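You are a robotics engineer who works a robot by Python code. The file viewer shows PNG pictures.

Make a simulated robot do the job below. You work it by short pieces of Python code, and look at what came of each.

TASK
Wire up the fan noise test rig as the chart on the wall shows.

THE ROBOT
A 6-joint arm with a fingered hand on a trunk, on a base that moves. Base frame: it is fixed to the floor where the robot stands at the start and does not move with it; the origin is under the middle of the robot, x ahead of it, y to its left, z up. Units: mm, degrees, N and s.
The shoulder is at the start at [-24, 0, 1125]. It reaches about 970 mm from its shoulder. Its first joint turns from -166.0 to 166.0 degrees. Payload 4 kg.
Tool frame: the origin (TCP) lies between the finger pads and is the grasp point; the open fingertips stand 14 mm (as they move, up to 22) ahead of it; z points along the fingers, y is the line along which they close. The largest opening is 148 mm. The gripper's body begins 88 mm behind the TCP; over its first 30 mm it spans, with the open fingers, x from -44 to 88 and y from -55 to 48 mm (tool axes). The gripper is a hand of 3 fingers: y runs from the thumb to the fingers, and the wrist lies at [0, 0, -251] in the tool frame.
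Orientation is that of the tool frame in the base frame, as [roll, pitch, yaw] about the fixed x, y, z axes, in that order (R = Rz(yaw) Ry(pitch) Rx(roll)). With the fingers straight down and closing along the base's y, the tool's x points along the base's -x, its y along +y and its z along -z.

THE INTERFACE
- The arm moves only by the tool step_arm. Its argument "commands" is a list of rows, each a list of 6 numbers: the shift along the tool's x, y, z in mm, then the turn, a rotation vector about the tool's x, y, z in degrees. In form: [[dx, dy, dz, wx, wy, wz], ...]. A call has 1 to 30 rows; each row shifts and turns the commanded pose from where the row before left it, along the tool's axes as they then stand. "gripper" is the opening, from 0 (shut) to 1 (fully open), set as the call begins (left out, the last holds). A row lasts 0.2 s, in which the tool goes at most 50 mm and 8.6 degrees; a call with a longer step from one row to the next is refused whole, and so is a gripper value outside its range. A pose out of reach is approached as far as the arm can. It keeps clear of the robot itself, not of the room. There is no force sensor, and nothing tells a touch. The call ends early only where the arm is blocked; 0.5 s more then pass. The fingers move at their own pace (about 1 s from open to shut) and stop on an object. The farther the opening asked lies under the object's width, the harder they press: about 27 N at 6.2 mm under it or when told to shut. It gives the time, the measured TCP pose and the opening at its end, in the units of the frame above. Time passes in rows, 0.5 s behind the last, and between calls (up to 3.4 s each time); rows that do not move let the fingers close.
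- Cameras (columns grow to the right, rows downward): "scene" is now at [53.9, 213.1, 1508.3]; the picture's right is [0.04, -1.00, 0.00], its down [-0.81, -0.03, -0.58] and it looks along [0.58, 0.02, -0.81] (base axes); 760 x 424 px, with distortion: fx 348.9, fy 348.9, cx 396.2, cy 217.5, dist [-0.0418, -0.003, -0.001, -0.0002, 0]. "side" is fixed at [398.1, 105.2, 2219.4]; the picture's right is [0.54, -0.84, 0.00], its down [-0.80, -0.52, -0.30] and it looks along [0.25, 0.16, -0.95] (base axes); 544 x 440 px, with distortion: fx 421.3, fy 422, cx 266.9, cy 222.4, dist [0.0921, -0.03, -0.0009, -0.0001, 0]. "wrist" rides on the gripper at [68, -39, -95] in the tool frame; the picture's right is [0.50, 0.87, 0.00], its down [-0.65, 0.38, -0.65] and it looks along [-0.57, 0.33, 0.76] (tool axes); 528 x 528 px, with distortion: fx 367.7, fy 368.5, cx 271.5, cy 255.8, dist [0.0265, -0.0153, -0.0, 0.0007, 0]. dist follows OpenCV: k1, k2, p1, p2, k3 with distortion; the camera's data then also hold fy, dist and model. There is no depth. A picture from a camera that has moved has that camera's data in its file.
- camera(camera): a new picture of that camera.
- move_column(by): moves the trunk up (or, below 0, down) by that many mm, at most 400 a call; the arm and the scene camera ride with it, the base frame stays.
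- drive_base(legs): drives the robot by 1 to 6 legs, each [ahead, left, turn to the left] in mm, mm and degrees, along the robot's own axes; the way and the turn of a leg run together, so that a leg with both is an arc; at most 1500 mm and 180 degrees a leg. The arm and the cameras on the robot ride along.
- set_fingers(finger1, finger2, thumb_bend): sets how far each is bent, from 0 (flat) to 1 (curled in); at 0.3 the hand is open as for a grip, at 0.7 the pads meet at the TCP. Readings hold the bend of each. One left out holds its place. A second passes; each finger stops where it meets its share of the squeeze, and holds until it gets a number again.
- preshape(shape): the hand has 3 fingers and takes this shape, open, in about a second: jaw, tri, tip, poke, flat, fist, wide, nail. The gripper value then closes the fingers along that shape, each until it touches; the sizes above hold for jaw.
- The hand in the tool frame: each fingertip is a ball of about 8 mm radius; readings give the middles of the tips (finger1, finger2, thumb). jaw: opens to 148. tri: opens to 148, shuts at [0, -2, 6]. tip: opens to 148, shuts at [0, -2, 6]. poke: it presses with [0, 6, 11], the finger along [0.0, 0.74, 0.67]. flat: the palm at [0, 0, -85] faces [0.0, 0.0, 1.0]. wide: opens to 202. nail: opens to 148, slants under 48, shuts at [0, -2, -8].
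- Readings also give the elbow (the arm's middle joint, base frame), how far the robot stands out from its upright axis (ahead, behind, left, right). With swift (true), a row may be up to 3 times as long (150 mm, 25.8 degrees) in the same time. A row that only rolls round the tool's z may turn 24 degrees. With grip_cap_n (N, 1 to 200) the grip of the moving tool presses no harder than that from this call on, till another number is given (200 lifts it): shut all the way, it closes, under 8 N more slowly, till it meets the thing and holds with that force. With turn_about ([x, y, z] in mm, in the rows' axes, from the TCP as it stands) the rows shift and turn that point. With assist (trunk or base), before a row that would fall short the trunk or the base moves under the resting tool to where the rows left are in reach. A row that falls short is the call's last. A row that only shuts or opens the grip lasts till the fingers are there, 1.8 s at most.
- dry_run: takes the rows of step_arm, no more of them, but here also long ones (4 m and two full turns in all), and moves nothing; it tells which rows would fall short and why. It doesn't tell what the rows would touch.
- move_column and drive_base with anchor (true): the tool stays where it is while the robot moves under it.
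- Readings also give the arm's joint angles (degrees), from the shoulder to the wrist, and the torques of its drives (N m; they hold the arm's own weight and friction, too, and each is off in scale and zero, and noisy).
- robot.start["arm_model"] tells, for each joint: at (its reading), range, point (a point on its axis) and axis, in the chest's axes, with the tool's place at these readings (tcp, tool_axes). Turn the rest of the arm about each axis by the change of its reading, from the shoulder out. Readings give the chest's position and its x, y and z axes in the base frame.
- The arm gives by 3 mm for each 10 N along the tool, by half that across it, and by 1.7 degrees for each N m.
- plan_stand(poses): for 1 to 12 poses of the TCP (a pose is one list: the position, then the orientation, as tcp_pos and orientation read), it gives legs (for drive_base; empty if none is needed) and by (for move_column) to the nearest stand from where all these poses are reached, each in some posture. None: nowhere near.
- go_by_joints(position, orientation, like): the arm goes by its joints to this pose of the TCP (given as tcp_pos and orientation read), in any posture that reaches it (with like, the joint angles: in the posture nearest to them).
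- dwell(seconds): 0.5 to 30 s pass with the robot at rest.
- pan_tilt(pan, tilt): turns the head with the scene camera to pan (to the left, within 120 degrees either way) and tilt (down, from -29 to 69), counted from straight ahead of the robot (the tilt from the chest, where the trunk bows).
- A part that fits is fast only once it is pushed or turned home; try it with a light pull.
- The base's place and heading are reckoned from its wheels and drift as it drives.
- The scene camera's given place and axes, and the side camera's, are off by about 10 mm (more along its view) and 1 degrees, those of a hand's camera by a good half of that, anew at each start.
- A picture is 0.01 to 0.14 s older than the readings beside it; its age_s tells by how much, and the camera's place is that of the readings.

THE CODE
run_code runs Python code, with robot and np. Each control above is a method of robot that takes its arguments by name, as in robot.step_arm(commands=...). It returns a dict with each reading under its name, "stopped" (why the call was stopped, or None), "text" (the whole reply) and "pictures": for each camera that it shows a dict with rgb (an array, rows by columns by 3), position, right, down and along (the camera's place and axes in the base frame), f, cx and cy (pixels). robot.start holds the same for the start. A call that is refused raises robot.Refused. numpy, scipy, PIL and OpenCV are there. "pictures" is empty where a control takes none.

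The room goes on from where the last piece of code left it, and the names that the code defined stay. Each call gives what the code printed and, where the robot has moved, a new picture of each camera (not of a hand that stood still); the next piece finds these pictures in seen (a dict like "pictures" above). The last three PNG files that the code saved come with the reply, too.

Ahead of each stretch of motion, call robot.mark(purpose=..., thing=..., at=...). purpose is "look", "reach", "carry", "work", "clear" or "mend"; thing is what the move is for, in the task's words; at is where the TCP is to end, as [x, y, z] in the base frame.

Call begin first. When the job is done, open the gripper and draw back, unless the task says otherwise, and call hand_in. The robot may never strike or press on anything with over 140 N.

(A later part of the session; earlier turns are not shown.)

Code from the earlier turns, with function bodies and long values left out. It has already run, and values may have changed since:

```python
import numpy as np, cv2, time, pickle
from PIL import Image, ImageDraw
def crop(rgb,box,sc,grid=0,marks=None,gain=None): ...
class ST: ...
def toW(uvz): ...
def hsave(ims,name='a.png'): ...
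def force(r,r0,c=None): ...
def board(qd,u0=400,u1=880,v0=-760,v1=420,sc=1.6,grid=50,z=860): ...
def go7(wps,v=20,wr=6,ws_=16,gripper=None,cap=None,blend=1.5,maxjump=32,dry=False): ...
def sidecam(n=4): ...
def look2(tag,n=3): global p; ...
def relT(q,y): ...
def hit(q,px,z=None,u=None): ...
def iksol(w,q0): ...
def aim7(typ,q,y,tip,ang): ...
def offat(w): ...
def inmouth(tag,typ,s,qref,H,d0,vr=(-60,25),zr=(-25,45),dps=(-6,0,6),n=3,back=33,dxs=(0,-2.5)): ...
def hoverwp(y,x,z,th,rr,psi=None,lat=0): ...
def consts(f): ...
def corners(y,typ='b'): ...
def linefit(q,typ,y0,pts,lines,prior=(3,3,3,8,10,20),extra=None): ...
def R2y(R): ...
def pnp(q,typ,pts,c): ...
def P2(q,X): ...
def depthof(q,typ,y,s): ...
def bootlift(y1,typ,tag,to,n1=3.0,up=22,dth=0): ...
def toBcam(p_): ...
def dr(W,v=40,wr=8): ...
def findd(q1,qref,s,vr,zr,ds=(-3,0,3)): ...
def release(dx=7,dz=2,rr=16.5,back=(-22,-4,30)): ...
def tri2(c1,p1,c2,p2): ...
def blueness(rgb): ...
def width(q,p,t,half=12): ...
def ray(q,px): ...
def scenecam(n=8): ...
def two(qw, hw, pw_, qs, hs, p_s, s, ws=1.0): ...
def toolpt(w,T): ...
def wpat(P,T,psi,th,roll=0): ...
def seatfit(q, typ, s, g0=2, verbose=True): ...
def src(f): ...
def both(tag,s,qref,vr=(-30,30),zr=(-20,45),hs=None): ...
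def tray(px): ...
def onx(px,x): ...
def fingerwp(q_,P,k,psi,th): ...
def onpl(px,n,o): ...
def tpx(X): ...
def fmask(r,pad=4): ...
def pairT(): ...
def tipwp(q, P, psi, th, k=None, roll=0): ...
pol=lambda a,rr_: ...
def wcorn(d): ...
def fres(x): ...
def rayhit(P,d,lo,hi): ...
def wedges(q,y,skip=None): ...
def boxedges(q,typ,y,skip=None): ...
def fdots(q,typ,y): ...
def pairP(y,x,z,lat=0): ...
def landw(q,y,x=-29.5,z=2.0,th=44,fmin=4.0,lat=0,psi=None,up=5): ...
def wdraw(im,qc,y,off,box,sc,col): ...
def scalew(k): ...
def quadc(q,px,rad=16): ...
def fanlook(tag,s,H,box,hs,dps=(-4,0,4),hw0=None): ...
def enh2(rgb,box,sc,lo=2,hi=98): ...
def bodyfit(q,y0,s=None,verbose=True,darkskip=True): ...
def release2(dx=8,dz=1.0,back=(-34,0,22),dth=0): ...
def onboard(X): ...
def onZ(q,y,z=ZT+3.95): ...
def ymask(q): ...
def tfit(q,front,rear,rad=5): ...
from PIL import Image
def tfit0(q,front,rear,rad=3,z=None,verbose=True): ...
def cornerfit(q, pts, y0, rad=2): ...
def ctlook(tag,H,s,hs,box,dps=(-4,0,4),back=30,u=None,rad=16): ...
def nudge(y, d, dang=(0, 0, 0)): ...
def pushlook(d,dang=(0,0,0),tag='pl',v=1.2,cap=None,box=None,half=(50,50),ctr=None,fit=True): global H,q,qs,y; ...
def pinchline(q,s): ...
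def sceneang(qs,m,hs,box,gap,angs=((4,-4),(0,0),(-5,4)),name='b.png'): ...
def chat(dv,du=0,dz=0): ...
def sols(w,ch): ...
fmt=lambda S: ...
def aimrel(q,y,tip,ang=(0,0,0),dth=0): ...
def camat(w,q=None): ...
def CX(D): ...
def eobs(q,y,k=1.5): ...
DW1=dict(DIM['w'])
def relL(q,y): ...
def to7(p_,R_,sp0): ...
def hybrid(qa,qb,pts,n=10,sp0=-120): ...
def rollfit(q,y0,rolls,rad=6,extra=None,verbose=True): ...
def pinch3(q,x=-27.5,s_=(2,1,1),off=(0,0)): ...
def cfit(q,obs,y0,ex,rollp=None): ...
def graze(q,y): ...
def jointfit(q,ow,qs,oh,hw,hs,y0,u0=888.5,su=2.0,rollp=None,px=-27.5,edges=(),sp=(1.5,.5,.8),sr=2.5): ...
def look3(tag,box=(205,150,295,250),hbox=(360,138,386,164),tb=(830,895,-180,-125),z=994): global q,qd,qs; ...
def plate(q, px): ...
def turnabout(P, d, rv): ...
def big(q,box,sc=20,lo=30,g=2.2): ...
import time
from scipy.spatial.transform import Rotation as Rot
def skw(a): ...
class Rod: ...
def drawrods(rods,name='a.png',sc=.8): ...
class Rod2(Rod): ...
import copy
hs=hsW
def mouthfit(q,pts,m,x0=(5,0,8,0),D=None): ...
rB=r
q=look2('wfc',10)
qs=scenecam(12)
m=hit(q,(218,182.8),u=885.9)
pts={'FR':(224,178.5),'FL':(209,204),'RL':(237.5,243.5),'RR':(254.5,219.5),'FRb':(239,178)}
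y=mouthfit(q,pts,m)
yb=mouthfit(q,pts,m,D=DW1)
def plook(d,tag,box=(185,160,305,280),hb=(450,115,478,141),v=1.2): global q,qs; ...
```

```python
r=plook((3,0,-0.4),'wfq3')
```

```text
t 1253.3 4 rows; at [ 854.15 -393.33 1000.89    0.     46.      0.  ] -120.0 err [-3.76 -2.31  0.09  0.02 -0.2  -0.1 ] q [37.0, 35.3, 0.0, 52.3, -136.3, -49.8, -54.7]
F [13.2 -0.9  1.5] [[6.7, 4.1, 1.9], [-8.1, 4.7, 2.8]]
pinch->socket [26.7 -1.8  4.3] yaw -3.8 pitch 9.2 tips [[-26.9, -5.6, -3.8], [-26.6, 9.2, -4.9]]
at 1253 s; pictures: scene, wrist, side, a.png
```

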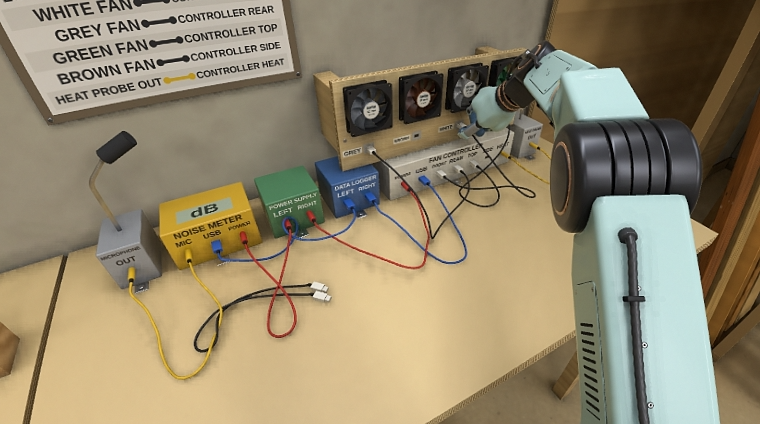

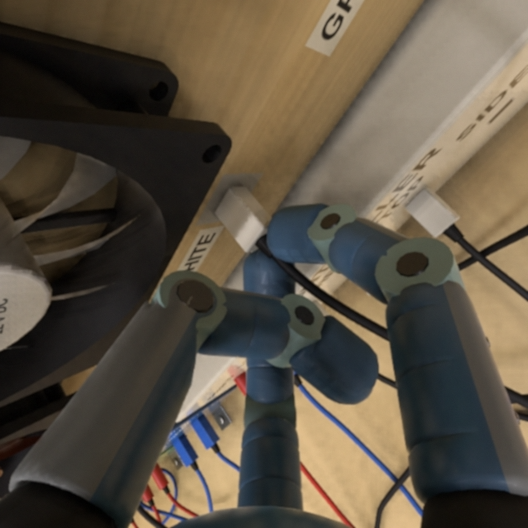

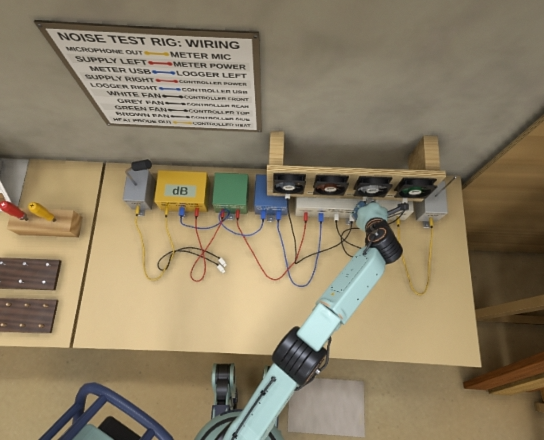

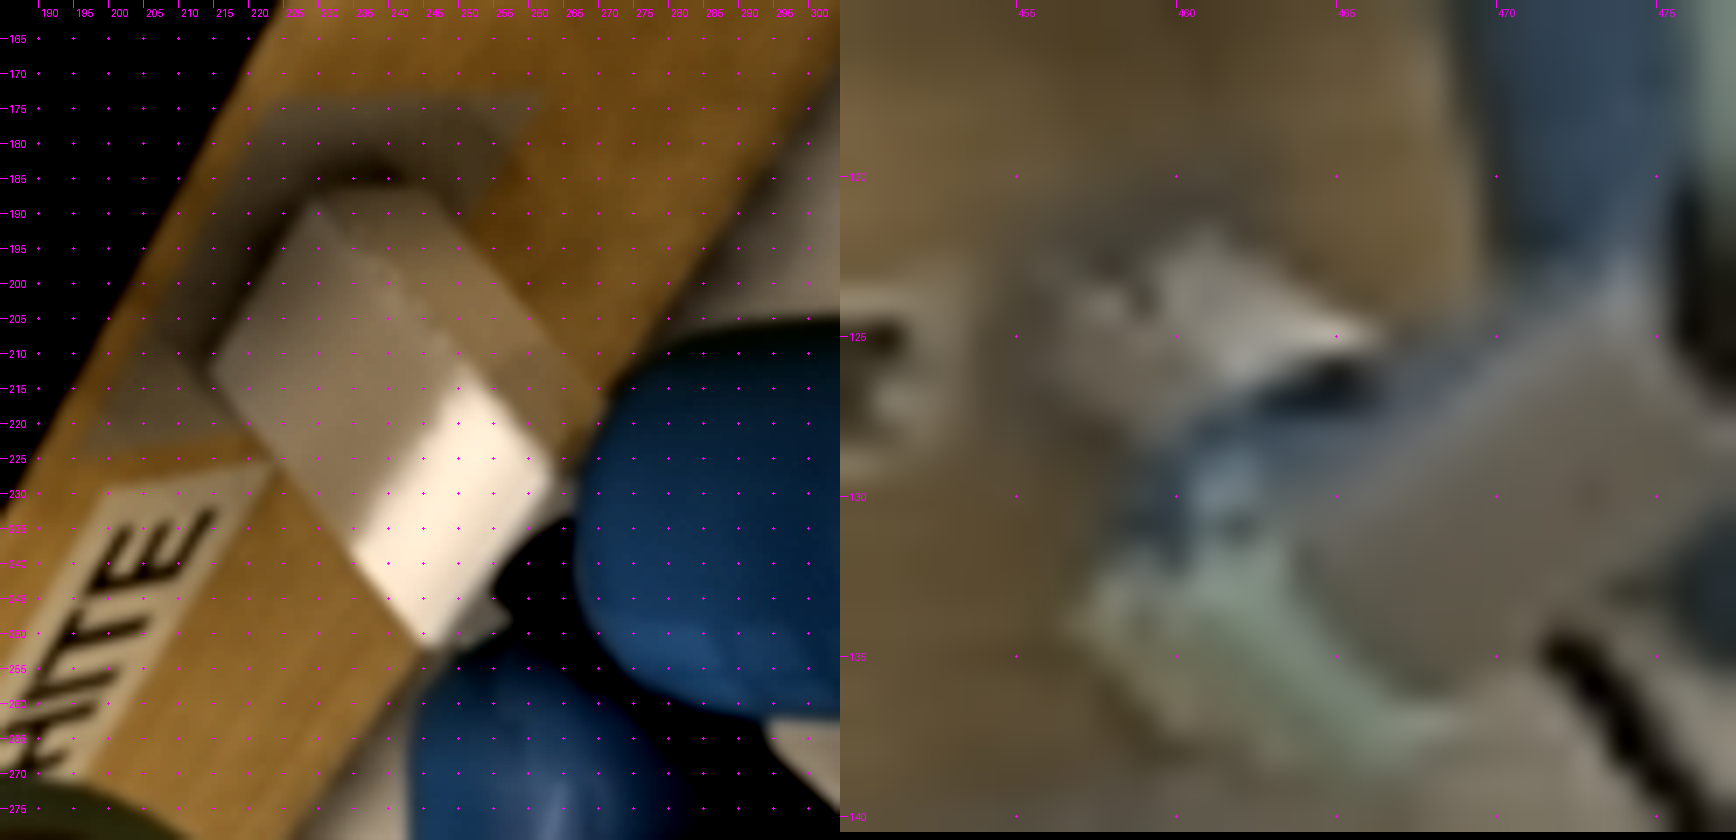

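```python
r=plook((2.2,0,0),'wfq4')
```

```text
t 1254.3 3 rows; at [ 856.35 -393.33 1000.89    0.     46.      0.  ] -120.0 err [-5.71 -2.46  0.08  0.02 -0.1  -0.1 ] q [36.9, 35.9, 0.0, 51.3, -136.7, -50.1, -54.1]
F [17.6 -1.7  0.6] [[6.8, 4.9, 2.7], [-9.3, 6.1, 2.1]]
pinch->socket [24.3 -1.9  5.5] yaw -4.5 pitch 12.7 tips [[-23.6, -6.1, -5.2], [-24.9, 10.0, -5.7]]
at 1254 s; pictures: scene, wrist, side, a.png
```

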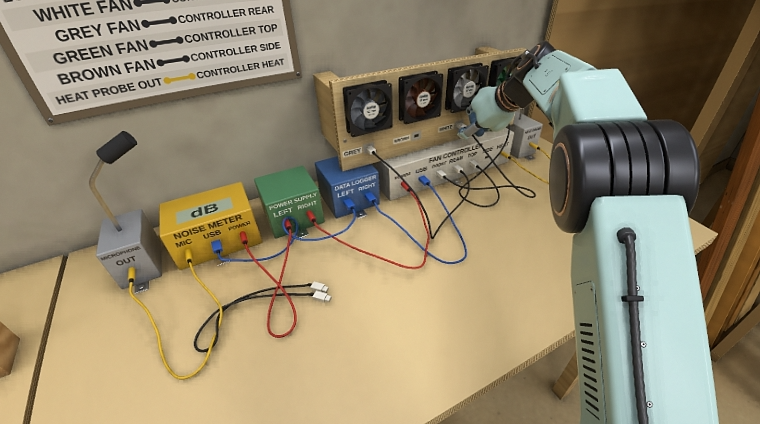

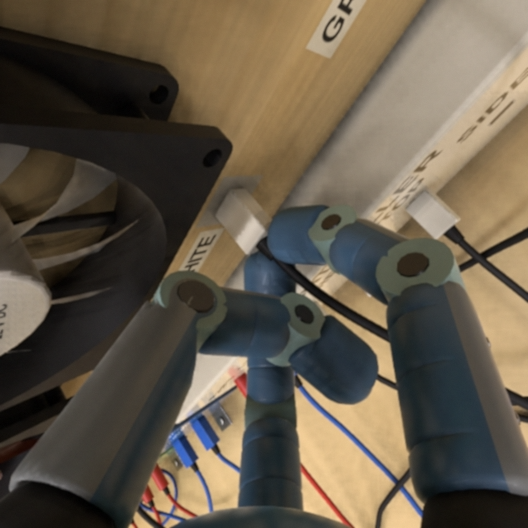

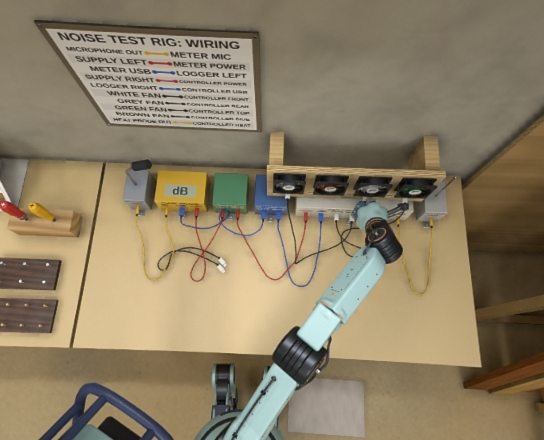

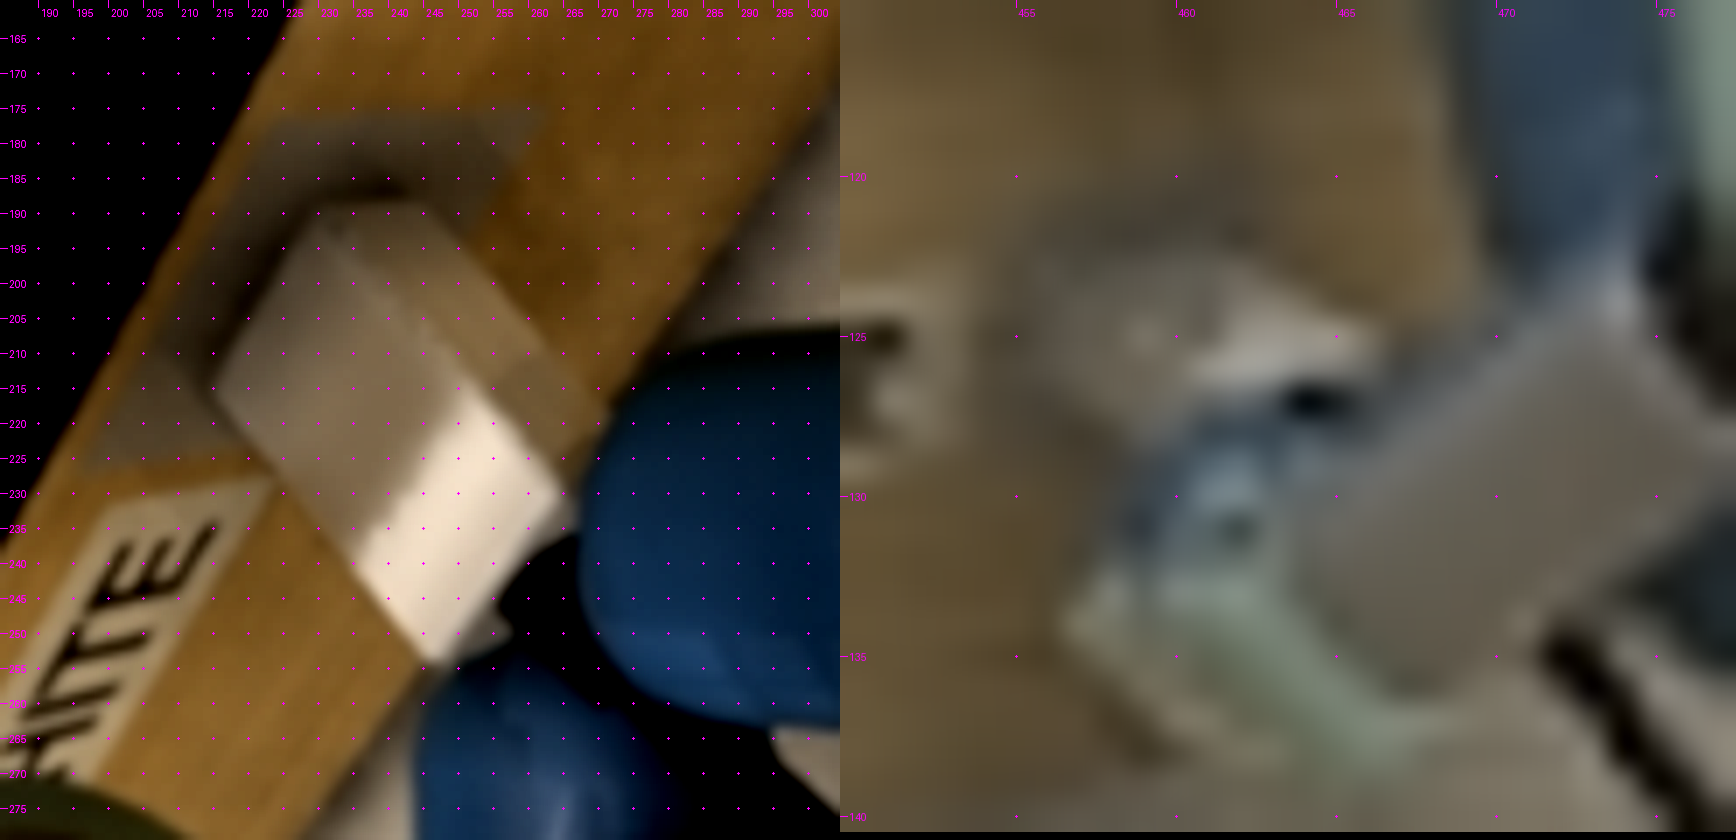

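```python
r=release2(dx=9,dz=.6,back=(-48,0,30))
q=look2('wfr',8); qs=scenecam(10); qd=sidecam(12)
a=np.array(crop(q['rgb'],(150,80,330,260),5,grid=20,gain=1.0)).astype(float); hsave([Image.fromarray(np.clip((a-35)*1.5,0,255).astype(np.uint8)),crop(qs['rgb'],(420,100,560,230),7,grid=20,gain=1.0)],'a.png')
board(qd,560,880,-20,380,4.4,25,z=862).save('b.png')
crop(qs['rgb'],(120,220,350,390),8,grid=20,gain=1.0).save('c.png')
```

```text
t 1255.6 5 rows; at [ 847.35 -393.33 1000.29    0.     46.      0.  ] -120.0 err [ 1.79 -2.63 -2.13  0.02  0.   -0.  ] q [37.2, 34.6, 0.0, 54.1, -135.3, -49.0, -56.0]
[ 2.15  0.19 -0.58] [[7.2, 3.3, 1.5], [-8.2, 3.3, 1.7]]
[[11.9, 6.4, 4.3], [-12.8, 7.4, 4.7], [-0.2, 27.9, -41.6]]
t 1259.3 10 rows; at [ 799.35 -393.33 1030.29    0.     46.      0.  ] -120.0 err [ 2.19 -0.46 -1.83 -0.08  0.   -0.  ] q [40.6, 26.7, 0.0, 63.8, -132.1, -50.3, -60.8]
at 1259 s; pictures: scene, wrist, side, a.png, b.png, c.png
```

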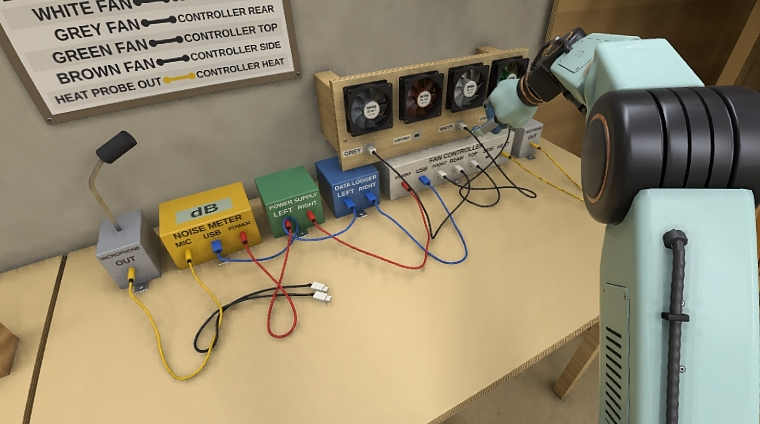

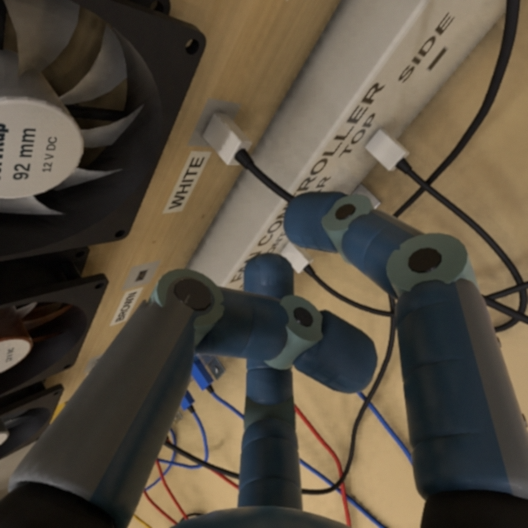

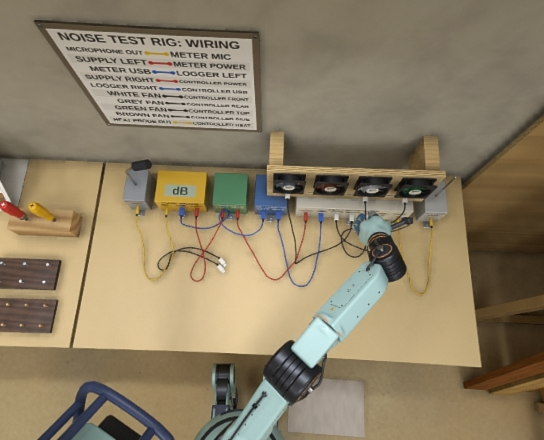

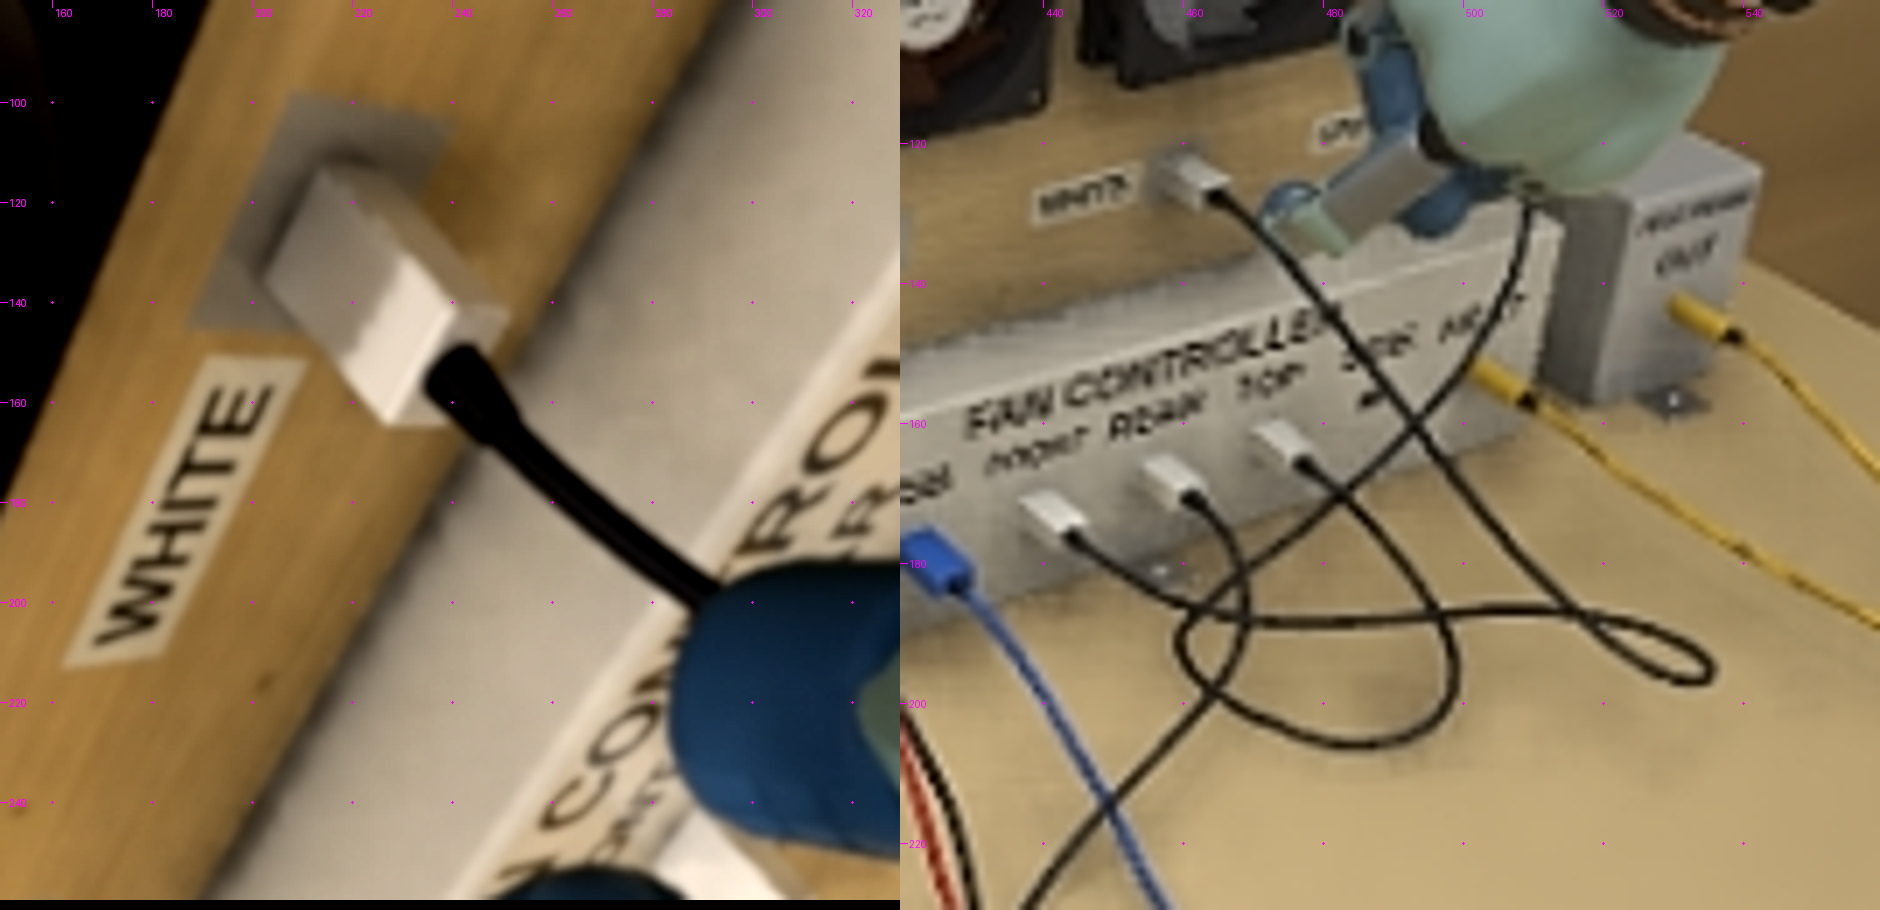

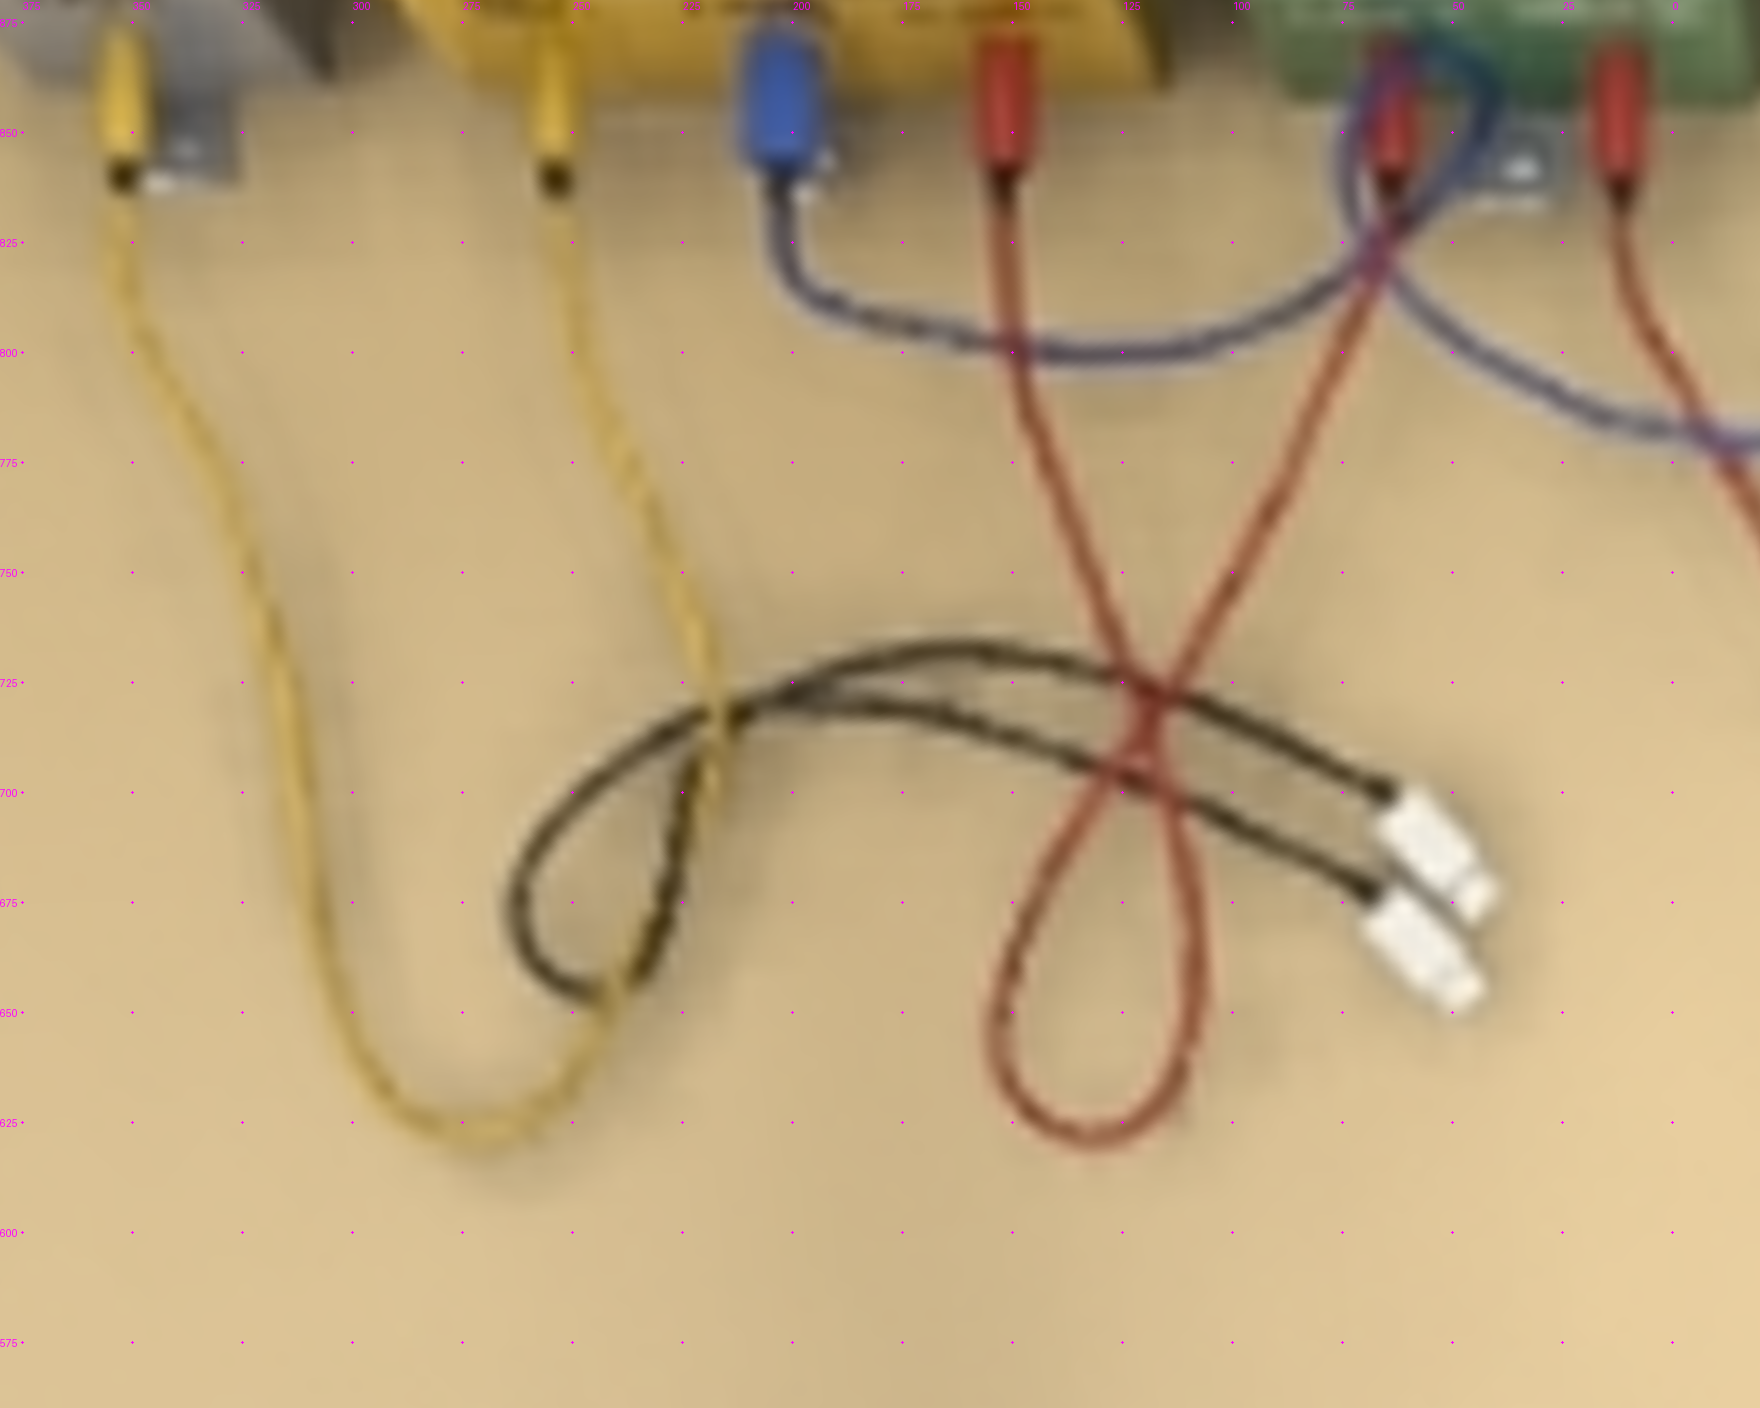

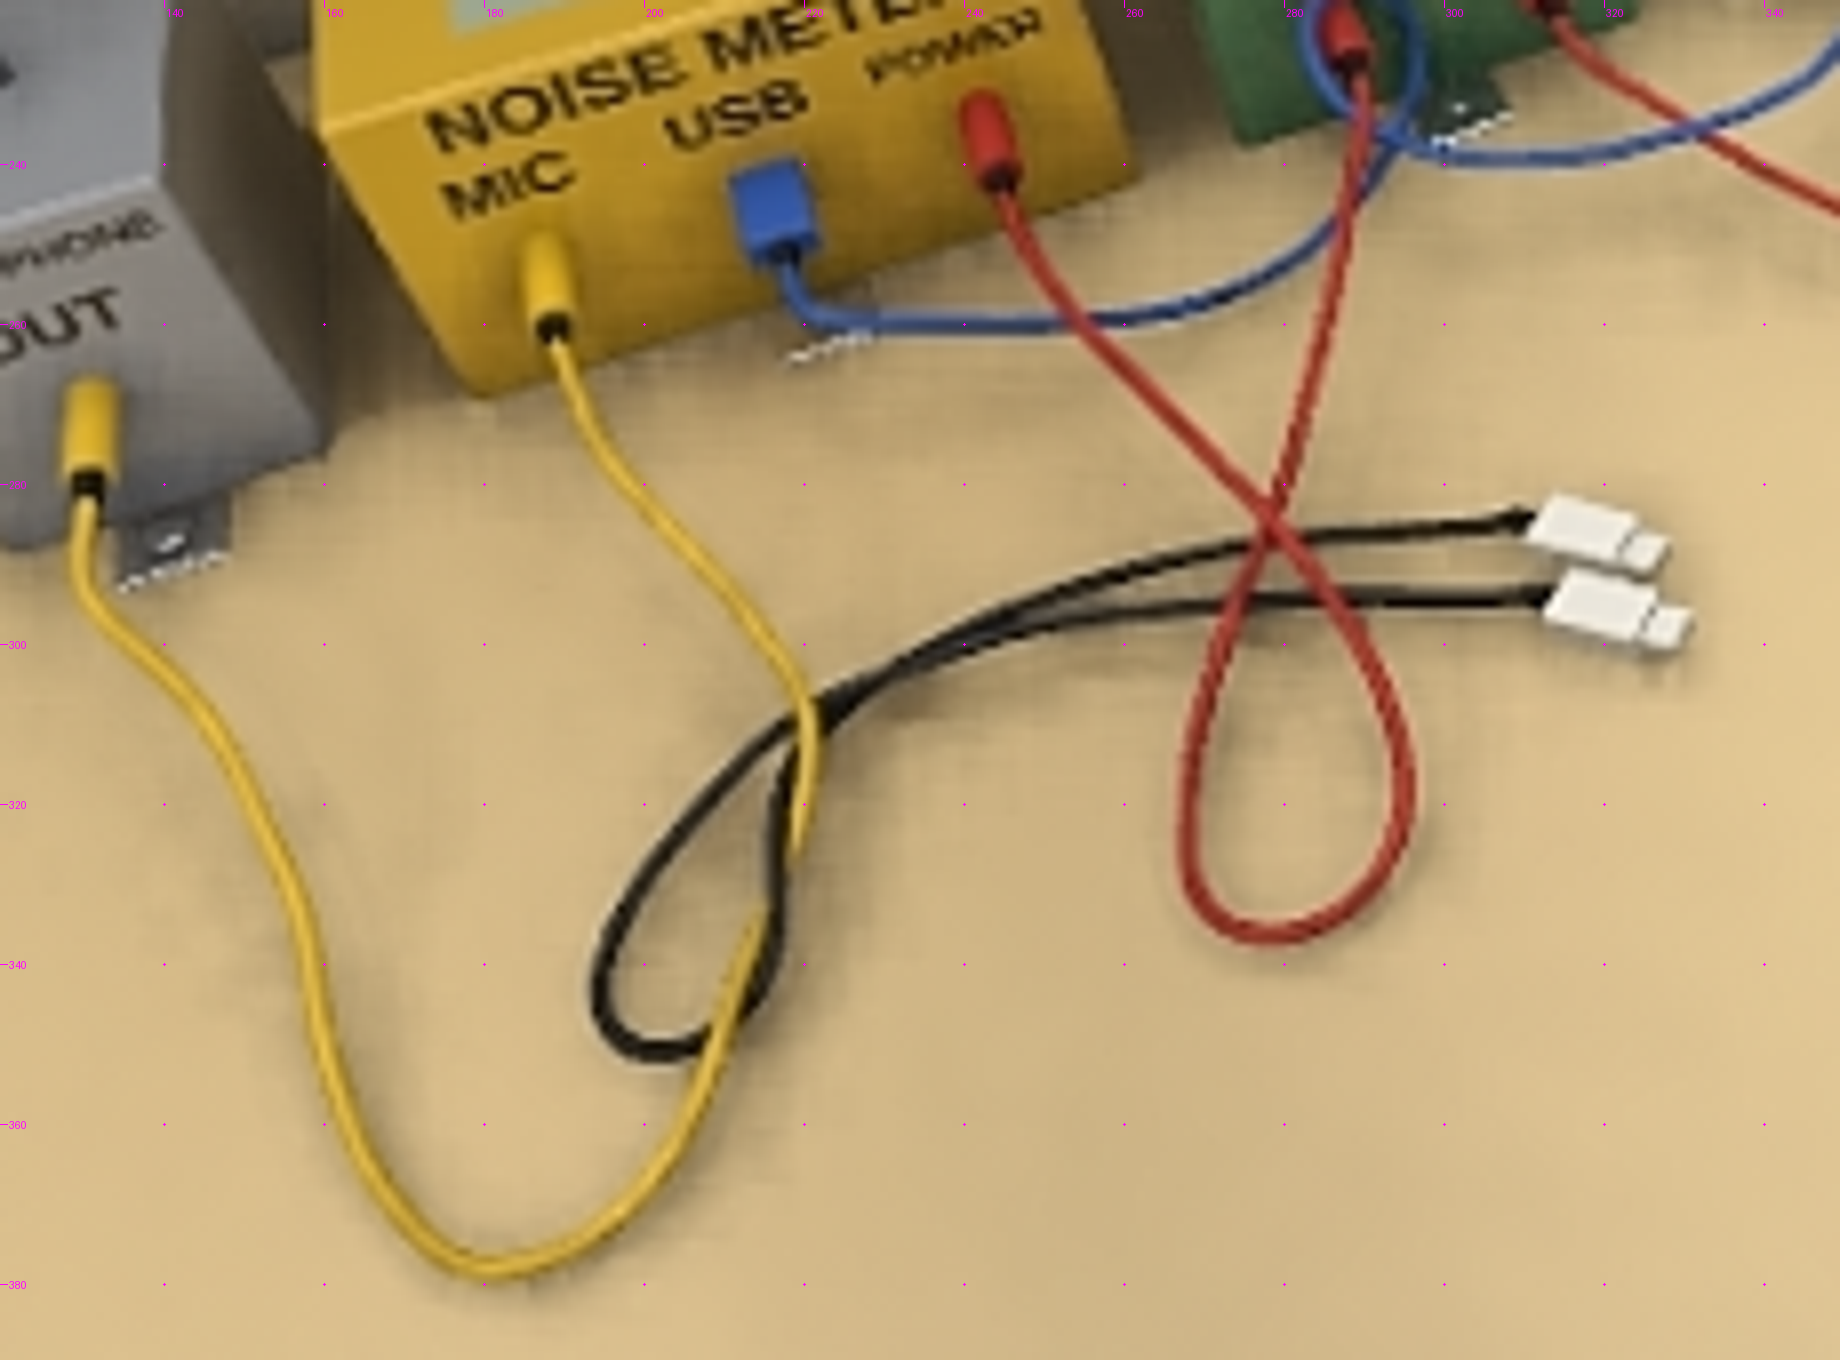

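```python
from scipy.interpolate import splprep,splev
def resamp(poly,N):
    poly=np.array(poly,float); tck,_=splprep(poly.T,s=0,k=3); X=np.array(splev(np.linspace(0,1,2000),tck)).T
    d=np.r_[0,np.cumsum(np.linalg.norm(np.diff(X,axis=0),axis=1))]; t=np.linspace(0,d[-1],N+1); return np.array([np.interp(t,d,X[:,k]) for k in range(3)]).T
def frames(X):
    T=np.diff(X,axis=0); T/=np.linalg.norm(T,axis=1)[:,None]; a=np.arctan2(T[:,1],T[:,0]); return Rot.from_euler('ZY',np.c_[a,-np.arcsin(T[:,2])]).as_matrix()
class R3:
    def __init__(s,poly,N,h0,h1,plug,ell=60,gj=2,mp=60,rest=None):
        X=resamp(poly,N); s.N=N; s.l=np.linalg.norm(np.diff(X,axis=0),axis=1); s.x0=X[0]; Rh=lambda h:Rot.from_euler('z',h,degrees=True).as_matrix()
        s.R0=Rh(h0); s.R=np.r_[frames(X),Rh(h1)[None]]; s.k=ell**3/s.l.mean(); s.kw=np.sqrt(np.array([gj,1,1])*s.k)
        a=np.unwrap(np.r_[np.radians(h0),np.arctan2(s.R[:,1,0],s.R[:,0,0])]); s.rest=Rot.from_euler('z',(np.diff(a) if rest is None else rest)[:,None]).as_matrix()
        s.caps=[(i,i+1,2.) for i in range(N)]; s.tgt=None if plug else (X[-1],Rh(h1))
        if plug:
            s.box=np.array([[x,y,z] for y in (-4.75,4.75) for z in (-2.25,2.25) for x in (5.3,23)]+[[x,y,0] for y in (-2.5,2.5) for x in (22,31)]+[[15,0,0]],float)
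            s.caps+=[(N+1+2*i,N+2+2*i,2.25 if i<4 else 2.5) for i in range(6)]; s.rad=np.r_[-9,np.full(N,2.),np.full(8,2.25),np.full(4,2.5),-9]; s.m=np.r_[0,s.l,np.zeros(12),mp]
        else: s.box=np.zeros((0,3)); s.rad=np.r_[-9,np.full(N,2.)]; s.m=np.r_[0,s.l]
    def pts(s,R):
        e=R[:-1,:,0]*s.l[:,None]; X=s.x0+np.cumsum(e,0); b=s.box@R[-1].T; return np.r_[s.x0[None],X,X[-1]+b],e,b
def segseg(A,B,C,D):
    u=B-A; v=D-C; w=A-C; a=(u*u).sum(1); b=(u*v).sum(1); c=(v*v).sum(1); d=(u*w).sum(1); e=(v*w).sum(1)
    s_=np.clip((b*e-c*d)/np.maximum(a*c-b*b,1e-6),0,1); t=np.clip((b*s_+e)/c,0,1); s_=np.clip((b*t-d)/a,0,1); return s_,t,w+s_[:,None]*u-t[:,None]*v
class World:
    kc=200.; eps=.12; cv=.004
    def __init__(w,rods,mu=.5,muc=.5):
        w.rods=rods; w.mu=mu; w.muc=muc; w.po=np.cumsum([0]+[len(r.m) for r in rods]); w.do=np.cumsum([0]+[r.N+1 for r in rods])
        w.m=np.concatenate([r.m for r in rods]); w.rad=np.concatenate([r.rad for r in rods]); C=[(a+w.po[k],b+w.po[k],rr,k,min(a,r.N)) for k,r in enumerate(rods) for a,b,rr in r.caps]; C=np.array(C)
        i,j=np.triu_indices(len(C),1); ok=(C[i,3]!=C[j,3])|(np.abs(C[i,4]-C[j,4])>2); i,j=i[ok],j[ok]; w.pair=np.c_[C[i,:2],C[j,:2]].astype(int); w.pr=C[i,2]+C[j,2]
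        w.R=np.concatenate([r.R for r in rods]); w.P=w.pts(w.R); w.Nf=w.m*0; w.fr=None; w.hist=[]
    def pts(w,R): return np.concatenate([r.pts(R[w.do[k]:w.do[k+1]])[0] for k,r in enumerate(w.rods)])
    def broad(w,P):
        p=w.pair; d=np.linalg.norm(segseg(P[p[:,0]],P[p[:,1]],P[p[:,2]],P[p[:,3]])[2],axis=1); k=d<w.pr+7; w.cp=p[k]; w.cr=w.pr[k]
    def cont(w,P):
        p=w.cp; s_,t,d=segseg(P[p[:,0]],P[p[:,1]],P[p[:,2]],P[p[:,3]]); L=np.linalg.norm(d,axis=1)+1e-9; k=L<w.cr
        return p[k],np.c_[1-s_,s_,t-1,-t][k],(d/L[:,None])[k],(w.cr-L)[k]
    def ev(w,R,J=False):
        Ps=[r.pts(R[w.do[k]:w.do[k+1]]) for k,r in enumerate(w.rods)]; P=np.concatenate([p[0] for p in Ps]); M=len(P); n=len(R)
        Rp_=np.r_[R[:1],R[:-1]].copy(); Rp_[w.do[:-1]]=[r.R0 for r in w.rods]; rest=np.concatenate([r.rest for r in w.rods]); kw=np.concatenate([np.tile(r.kw,(r.N+1,1)) for r in w.rods])
        res=Rot.from_matrix(rest.transpose(0,2,1)@Rp_.transpose(0,2,1)@R).as_rotvec()*kw
        pen=np.minimum(P[:,2]-w.rad,0); dx=P-w.P; t=np.sqrt((dx[:,:2]**2).sum(1)+w.eps**2); cv=w.cv*(w.m+2); ci,cw,cn,cp=w.cont(P)
        E=.5*(res**2).sum()+w.m@P[:,2]+.5*w.kc*((pen**2).sum()+(cp**2).sum())+w.mu*w.Nf@t+.5*cv@(dx**2).sum(1)
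        if w.fr is not None and len(w.fr[0]):
            fi,fw,fn,fN=w.fr; rel=(dx[fi]*fw[:,:,None]).sum(1); rel-=fn*(rel*fn).sum(1)[:,None]; ft=np.sqrt((rel**2).sum(1)+w.eps**2); E+=w.muc*fN@ft
        T=[]
        for k,r in enumerate(w.rods):
            if r.tgt is not None:
                ip=w.po[k]+r.N; ir=w.do[k+1]-1; dp=P[ip]-r.tgt[0]; dq=Rot.from_matrix(R[ir]@r.tgt[1].T).as_rotvec(); E+=100*dp@dp+15*r.k*dq@dq; T.append((ip,ir,dp,dq,30*r.k))
        if not J: return E,P
        JP=np.zeros((M,n,3,3))
        for k,r in enumerate(w.rods):
            _,e,b=Ps[k]; JP[w.po[k]:w.po[k+1],w.do[k]:w.do[k]+r.N]=-np.tril(np.ones((len(r.m),r.N)),-1)[:,:,None,None]*skw(e)[None]
            if len(b): JP[w.po[k]+r.N+1:w.po[k+1],w.do[k]+r.N]=-skw(b)
        JP=JP.transpose(0,2,1,3); g=cv[:,None]*dx; g[:,2]+=w.m+w.kc*pen; g[:,:2]+=(w.mu*w.Nf/t)[:,None]*dx[:,:2]
        h=np.c_[w.mu*w.Nf/t+cv,w.mu*w.Nf/t+cv,cv+w.kc*(P[:,2]-w.rad<.03)]
        for ip,ir,dp,dq,kr in T: g[ip]+=200*dp; h[ip]+=200
        JP=JP.reshape(M,3,3*n); J2=JP.reshape(3*M,3*n); G=J2.T@g.ravel(); Hs=J2.T@(h.ravel()[:,None]*J2)
        if len(ci):
            Jn=np.einsum('ck,ckd->cd',cn,(JP[ci]*cw[:,:,None,None]).sum(1)); G-=w.kc*cp@Jn; Hs+=w.kc*Jn.T@Jn
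        if w.fr is not None and len(w.fr[0]):
            Jr=(JP[fi]*fw[:,:,None,None]).sum(1); Jr-=fn[:,:,None]*np.einsum('ck,ckd->cd',fn,Jr)[:,None]; c=np.repeat(w.muc*fN/ft,3); Jr=Jr.reshape(-1,3*n); G+=Jr.T@(c*rel.ravel()); Hs+=Jr.T@(c[:,None]*Jr)
        A=kw[:,:,None]*R.transpose(0,2,1); AA=A.transpose(0,2,1)@A; Ar=np.einsum('nij,ni->nj',A,res); G=G.reshape(n,3)+Ar; H4=Hs.reshape(n,3,n,3); i=np.arange(n); H4[i,:,i,:]+=AA
        j=np.setdiff1d(i,w.do[:-1]); G[j-1]-=Ar[j]; H4[j-1,:,j-1,:]+=AA[j]; H4[j,:,j-1,:]-=AA[j]; H4[j-1,:,j,:]-=AA[j]
        for ip,ir,dp,dq,kr in T: G[ir]+=kr*dq; H4[ir,:,ir,:]+=kr*np.eye(3)
        return E,G.ravel(),Hs,J2,P
    def step(w,x0=None,R0=None,it=8):
        r=w.rods[0]; old=r.x0.copy()
        if x0 is not None: r.x0=np.array(x0,float); r.R0=R0
        w.broad(w.P); acc=0
        for k in range(it):
            E,g,Hs,J2,P=w.ev(w.R,True); d=-np.linalg.solve(Hs+100*np.eye(len(g)),g); mx=np.abs(J2@d).max(); a=min(1,2.0/mx)
            for j in range(7):
                Rn=Rot.from_rotvec(a*d.reshape(-1,3)).as_matrix()@w.R; En,Pn=w.ev(Rn)
                if En<E: w.R=Rn; P=Pn; break
                a*=.4
            acc+=a*mx
            if acc>3: w.broad(P); acc=0
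            if k%3==1:
                w.Nf=.5*w.Nf+.5*np.minimum(-w.kc*np.minimum(P[:,2]-w.rad,0),300); ci,cw,cn,cp=w.cont(P); w.fr=(ci,cw,cn,np.minimum(w.kc*cp,600))
        w.P=w.pts(w.R); w.hist.append((w.P.copy(),w.R[w.do[1]-1].copy(),w.cont(w.P)[3].max(initial=0)*w.kc))
    def run(w,W,ds=1.6):
        r=w.rods[0]; W=np.array([w.last]+[list(x) for x in W],float)
        for a,b in zip(W[:-1],W[1:]):
            n=int(max(np.linalg.norm(b[:3]-a[:3])/ds,abs(b[3]-a[3])/1.5,1))
            for f in np.arange(1,n+1)/n:
                x=a+(b-a)*f; w.step(x[:3],Rot.from_euler('z',x[3]+180,degrees=True).as_matrix())
        w.last=list(W[-1]); return w
    def res(w):
        R=w.R[w.do[1]-1]; return np.round(np.r_[w.P[w.rods[0].N],np.degrees(np.arctan2(R[1,0],R[0,0])),np.degrees(np.arctan2(R[2,1],R[2,2]))]).astype(int).tolist()
def draww(w,idx,name='a.png',box=(450,880,-100,420),sc=.9,cols=4,tilt=0):
    ims=[]; CC=[(0,0,0),(220,180,0),(220,0,0)]
    for i in idx:
        P=w.hist[i][0]; im=Image.new('RGB',(int((box[3]-box[2])*sc),int((box[1]-box[0])*sc)),'white'); d=ImageDraw.Draw(im); T=lambda p:((box[3]-p[1])*sc,(box[1]-p[0]-tilt*p[2])*sc); L=[]
        for k,r in enumerate(w.rods):
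            for a,b,rr in r.caps:
                A,B=P[w.po[k]+a],P[w.po[k]+b]
                for f in range(4): p0=A+(B-A)*f/4; p1=A+(B-A)*(f+1)/4; L.append(((p0[2]+p1[2])/2,T(p0),T(p1),(0,150,255) if a>r.N else CC[k]))
        for z,a,b,c in sorted(L,key=lambda x:x[0]): d.line([a,b],fill=c,width=max(3,int(4*sc)))
        d.ellipse(np.r_[np.array(T(P[0]))-4,np.array(T(P[0]))+4].tolist(),fill=(0,200,0)); d.rectangle([0,0,im.size[0]-1,im.size[1]-1],outline='gray')
        d.text((3,3),'%d hand %s plug z %d F %d'%(i,np.round(P[0]).astype(int).tolist(),P[w.rods[0].N][2],w.hist[i][2]),fill='black'); ims.append(np.array(im))
    while len(ims)%cols: ims.append(ims[0]*0+255)
    Image.fromarray(np.vstack([np.hstack(ims[i:i+cols]) for i in range(0,len(ims),cols)])).save(name)
polyA=[(677,70,4.5),(698,112,2),(715,160,3),(721,195,6.5),(719,216,4.5),(703,243,2),(680,262,2),(660,258,2),(652,243,2),(662,231,4),(690,226,8),(708,220,4),(719,208,2),(730,185,2),(733,160,2),(722,112,2),(701,66,4.5)]
polyY=[(826,252,41),(795,248,33),(760,232,20),(730,219,12),(718,216,10),(702,218,5),(688,226,2),(672,234,5),(655,241,7),(635,251,3),(622,272,2),(640,298,2),(690,311,2),(740,320,8),(785,338,26),(826,350,41)]
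polyR=[(826,151,41),(790,148,33),(750,132,20),(715,118,12.5),(680,109,5),(645,107,2),(621,130,2),(645,153,2),(680,143,4),(715,120,7.5),(750,99,14),(790,78,30),(826,63,41)]
def restU(N,kink=(.44,.56),tot=np.pi):
    t=np.linspace(0,1,N+2); return np.diff(np.clip((t-kink[0])/(kink[1]-kink[0]),0,1)*tot)
def mkA(ell=60,mp=60,gj=2,mu=.5,muc=.5):
    w=World([R3(polyA,28,52,-132,True,ell,gj,mp,rest=restU(28)),R3(polyY,26,180,0,False,ell,gj),R3(polyR,22,180,0,False,ell,gj)],mu,muc); w.last=[677,70,4.5,-128]
    w.Nf=w.m*(w.P[:,2]<5)
    for k in range(25): w.step()
    return w
t0=time.time(); wA=mkA(); print(time.time()-t0,[r.l.sum() for r in wA.rods]); draww(wA,[0,8,24],box=(590,850,20,380),sc=1.8,cols=3)
```

```text
2.711439609527588 [np.float64(485.27291917943677), np.float64(469.911825974321), np.float64(470.2545309134347)]
at 1259 s; pictures: a.png
```

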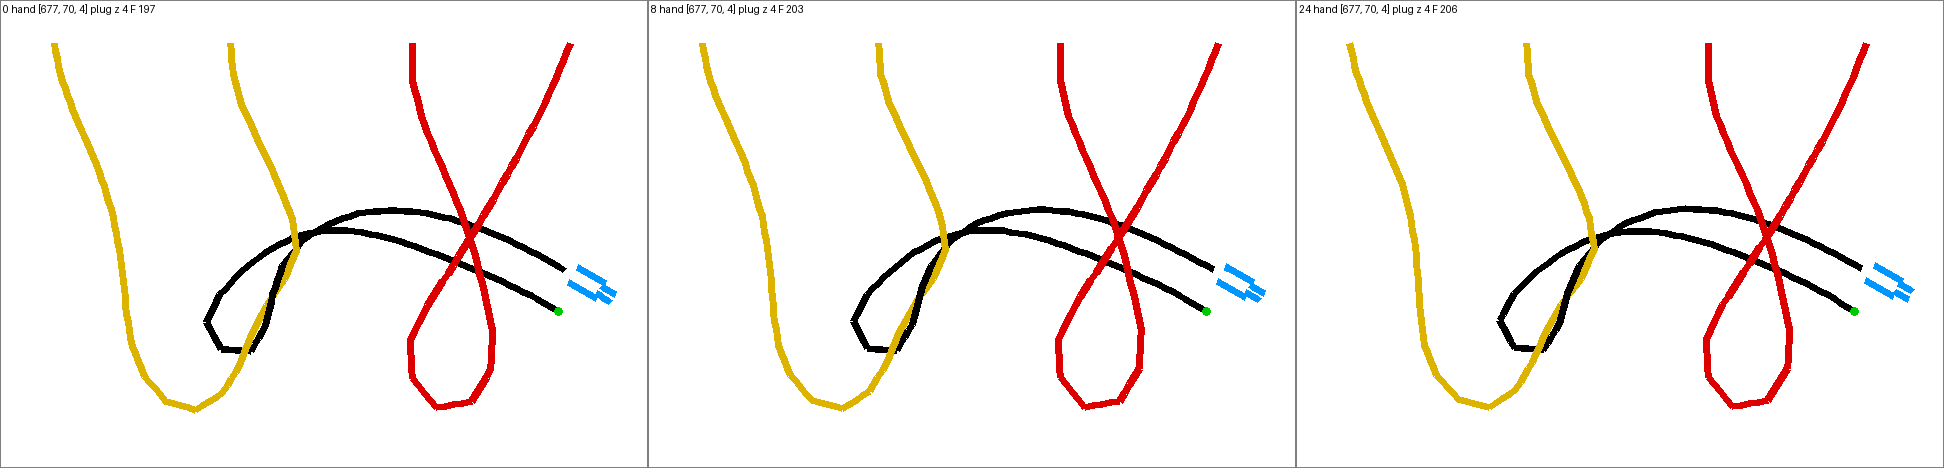

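```python
import threading
t0=time.time(); w2=copy.deepcopy(wA); w2.hist=[]
w2.run([(677,70,26,-128),(620,10,35,-115),(590,-100,48,-75),(650,-230,58,-27),(720,-400,68,-8)],ds=2.0); print(time.time()-t0,len(w2.hist),w2.res())
n=len(w2.hist); draww(w2,np.linspace(0,n-1,12).astype(int),box=(520,860,-420,380),sc=.8,cols=3)
```

```text
15.85159707069397 271 [751, -30, 4, 72, 0]
at 1259 s; pictures: a.png
```

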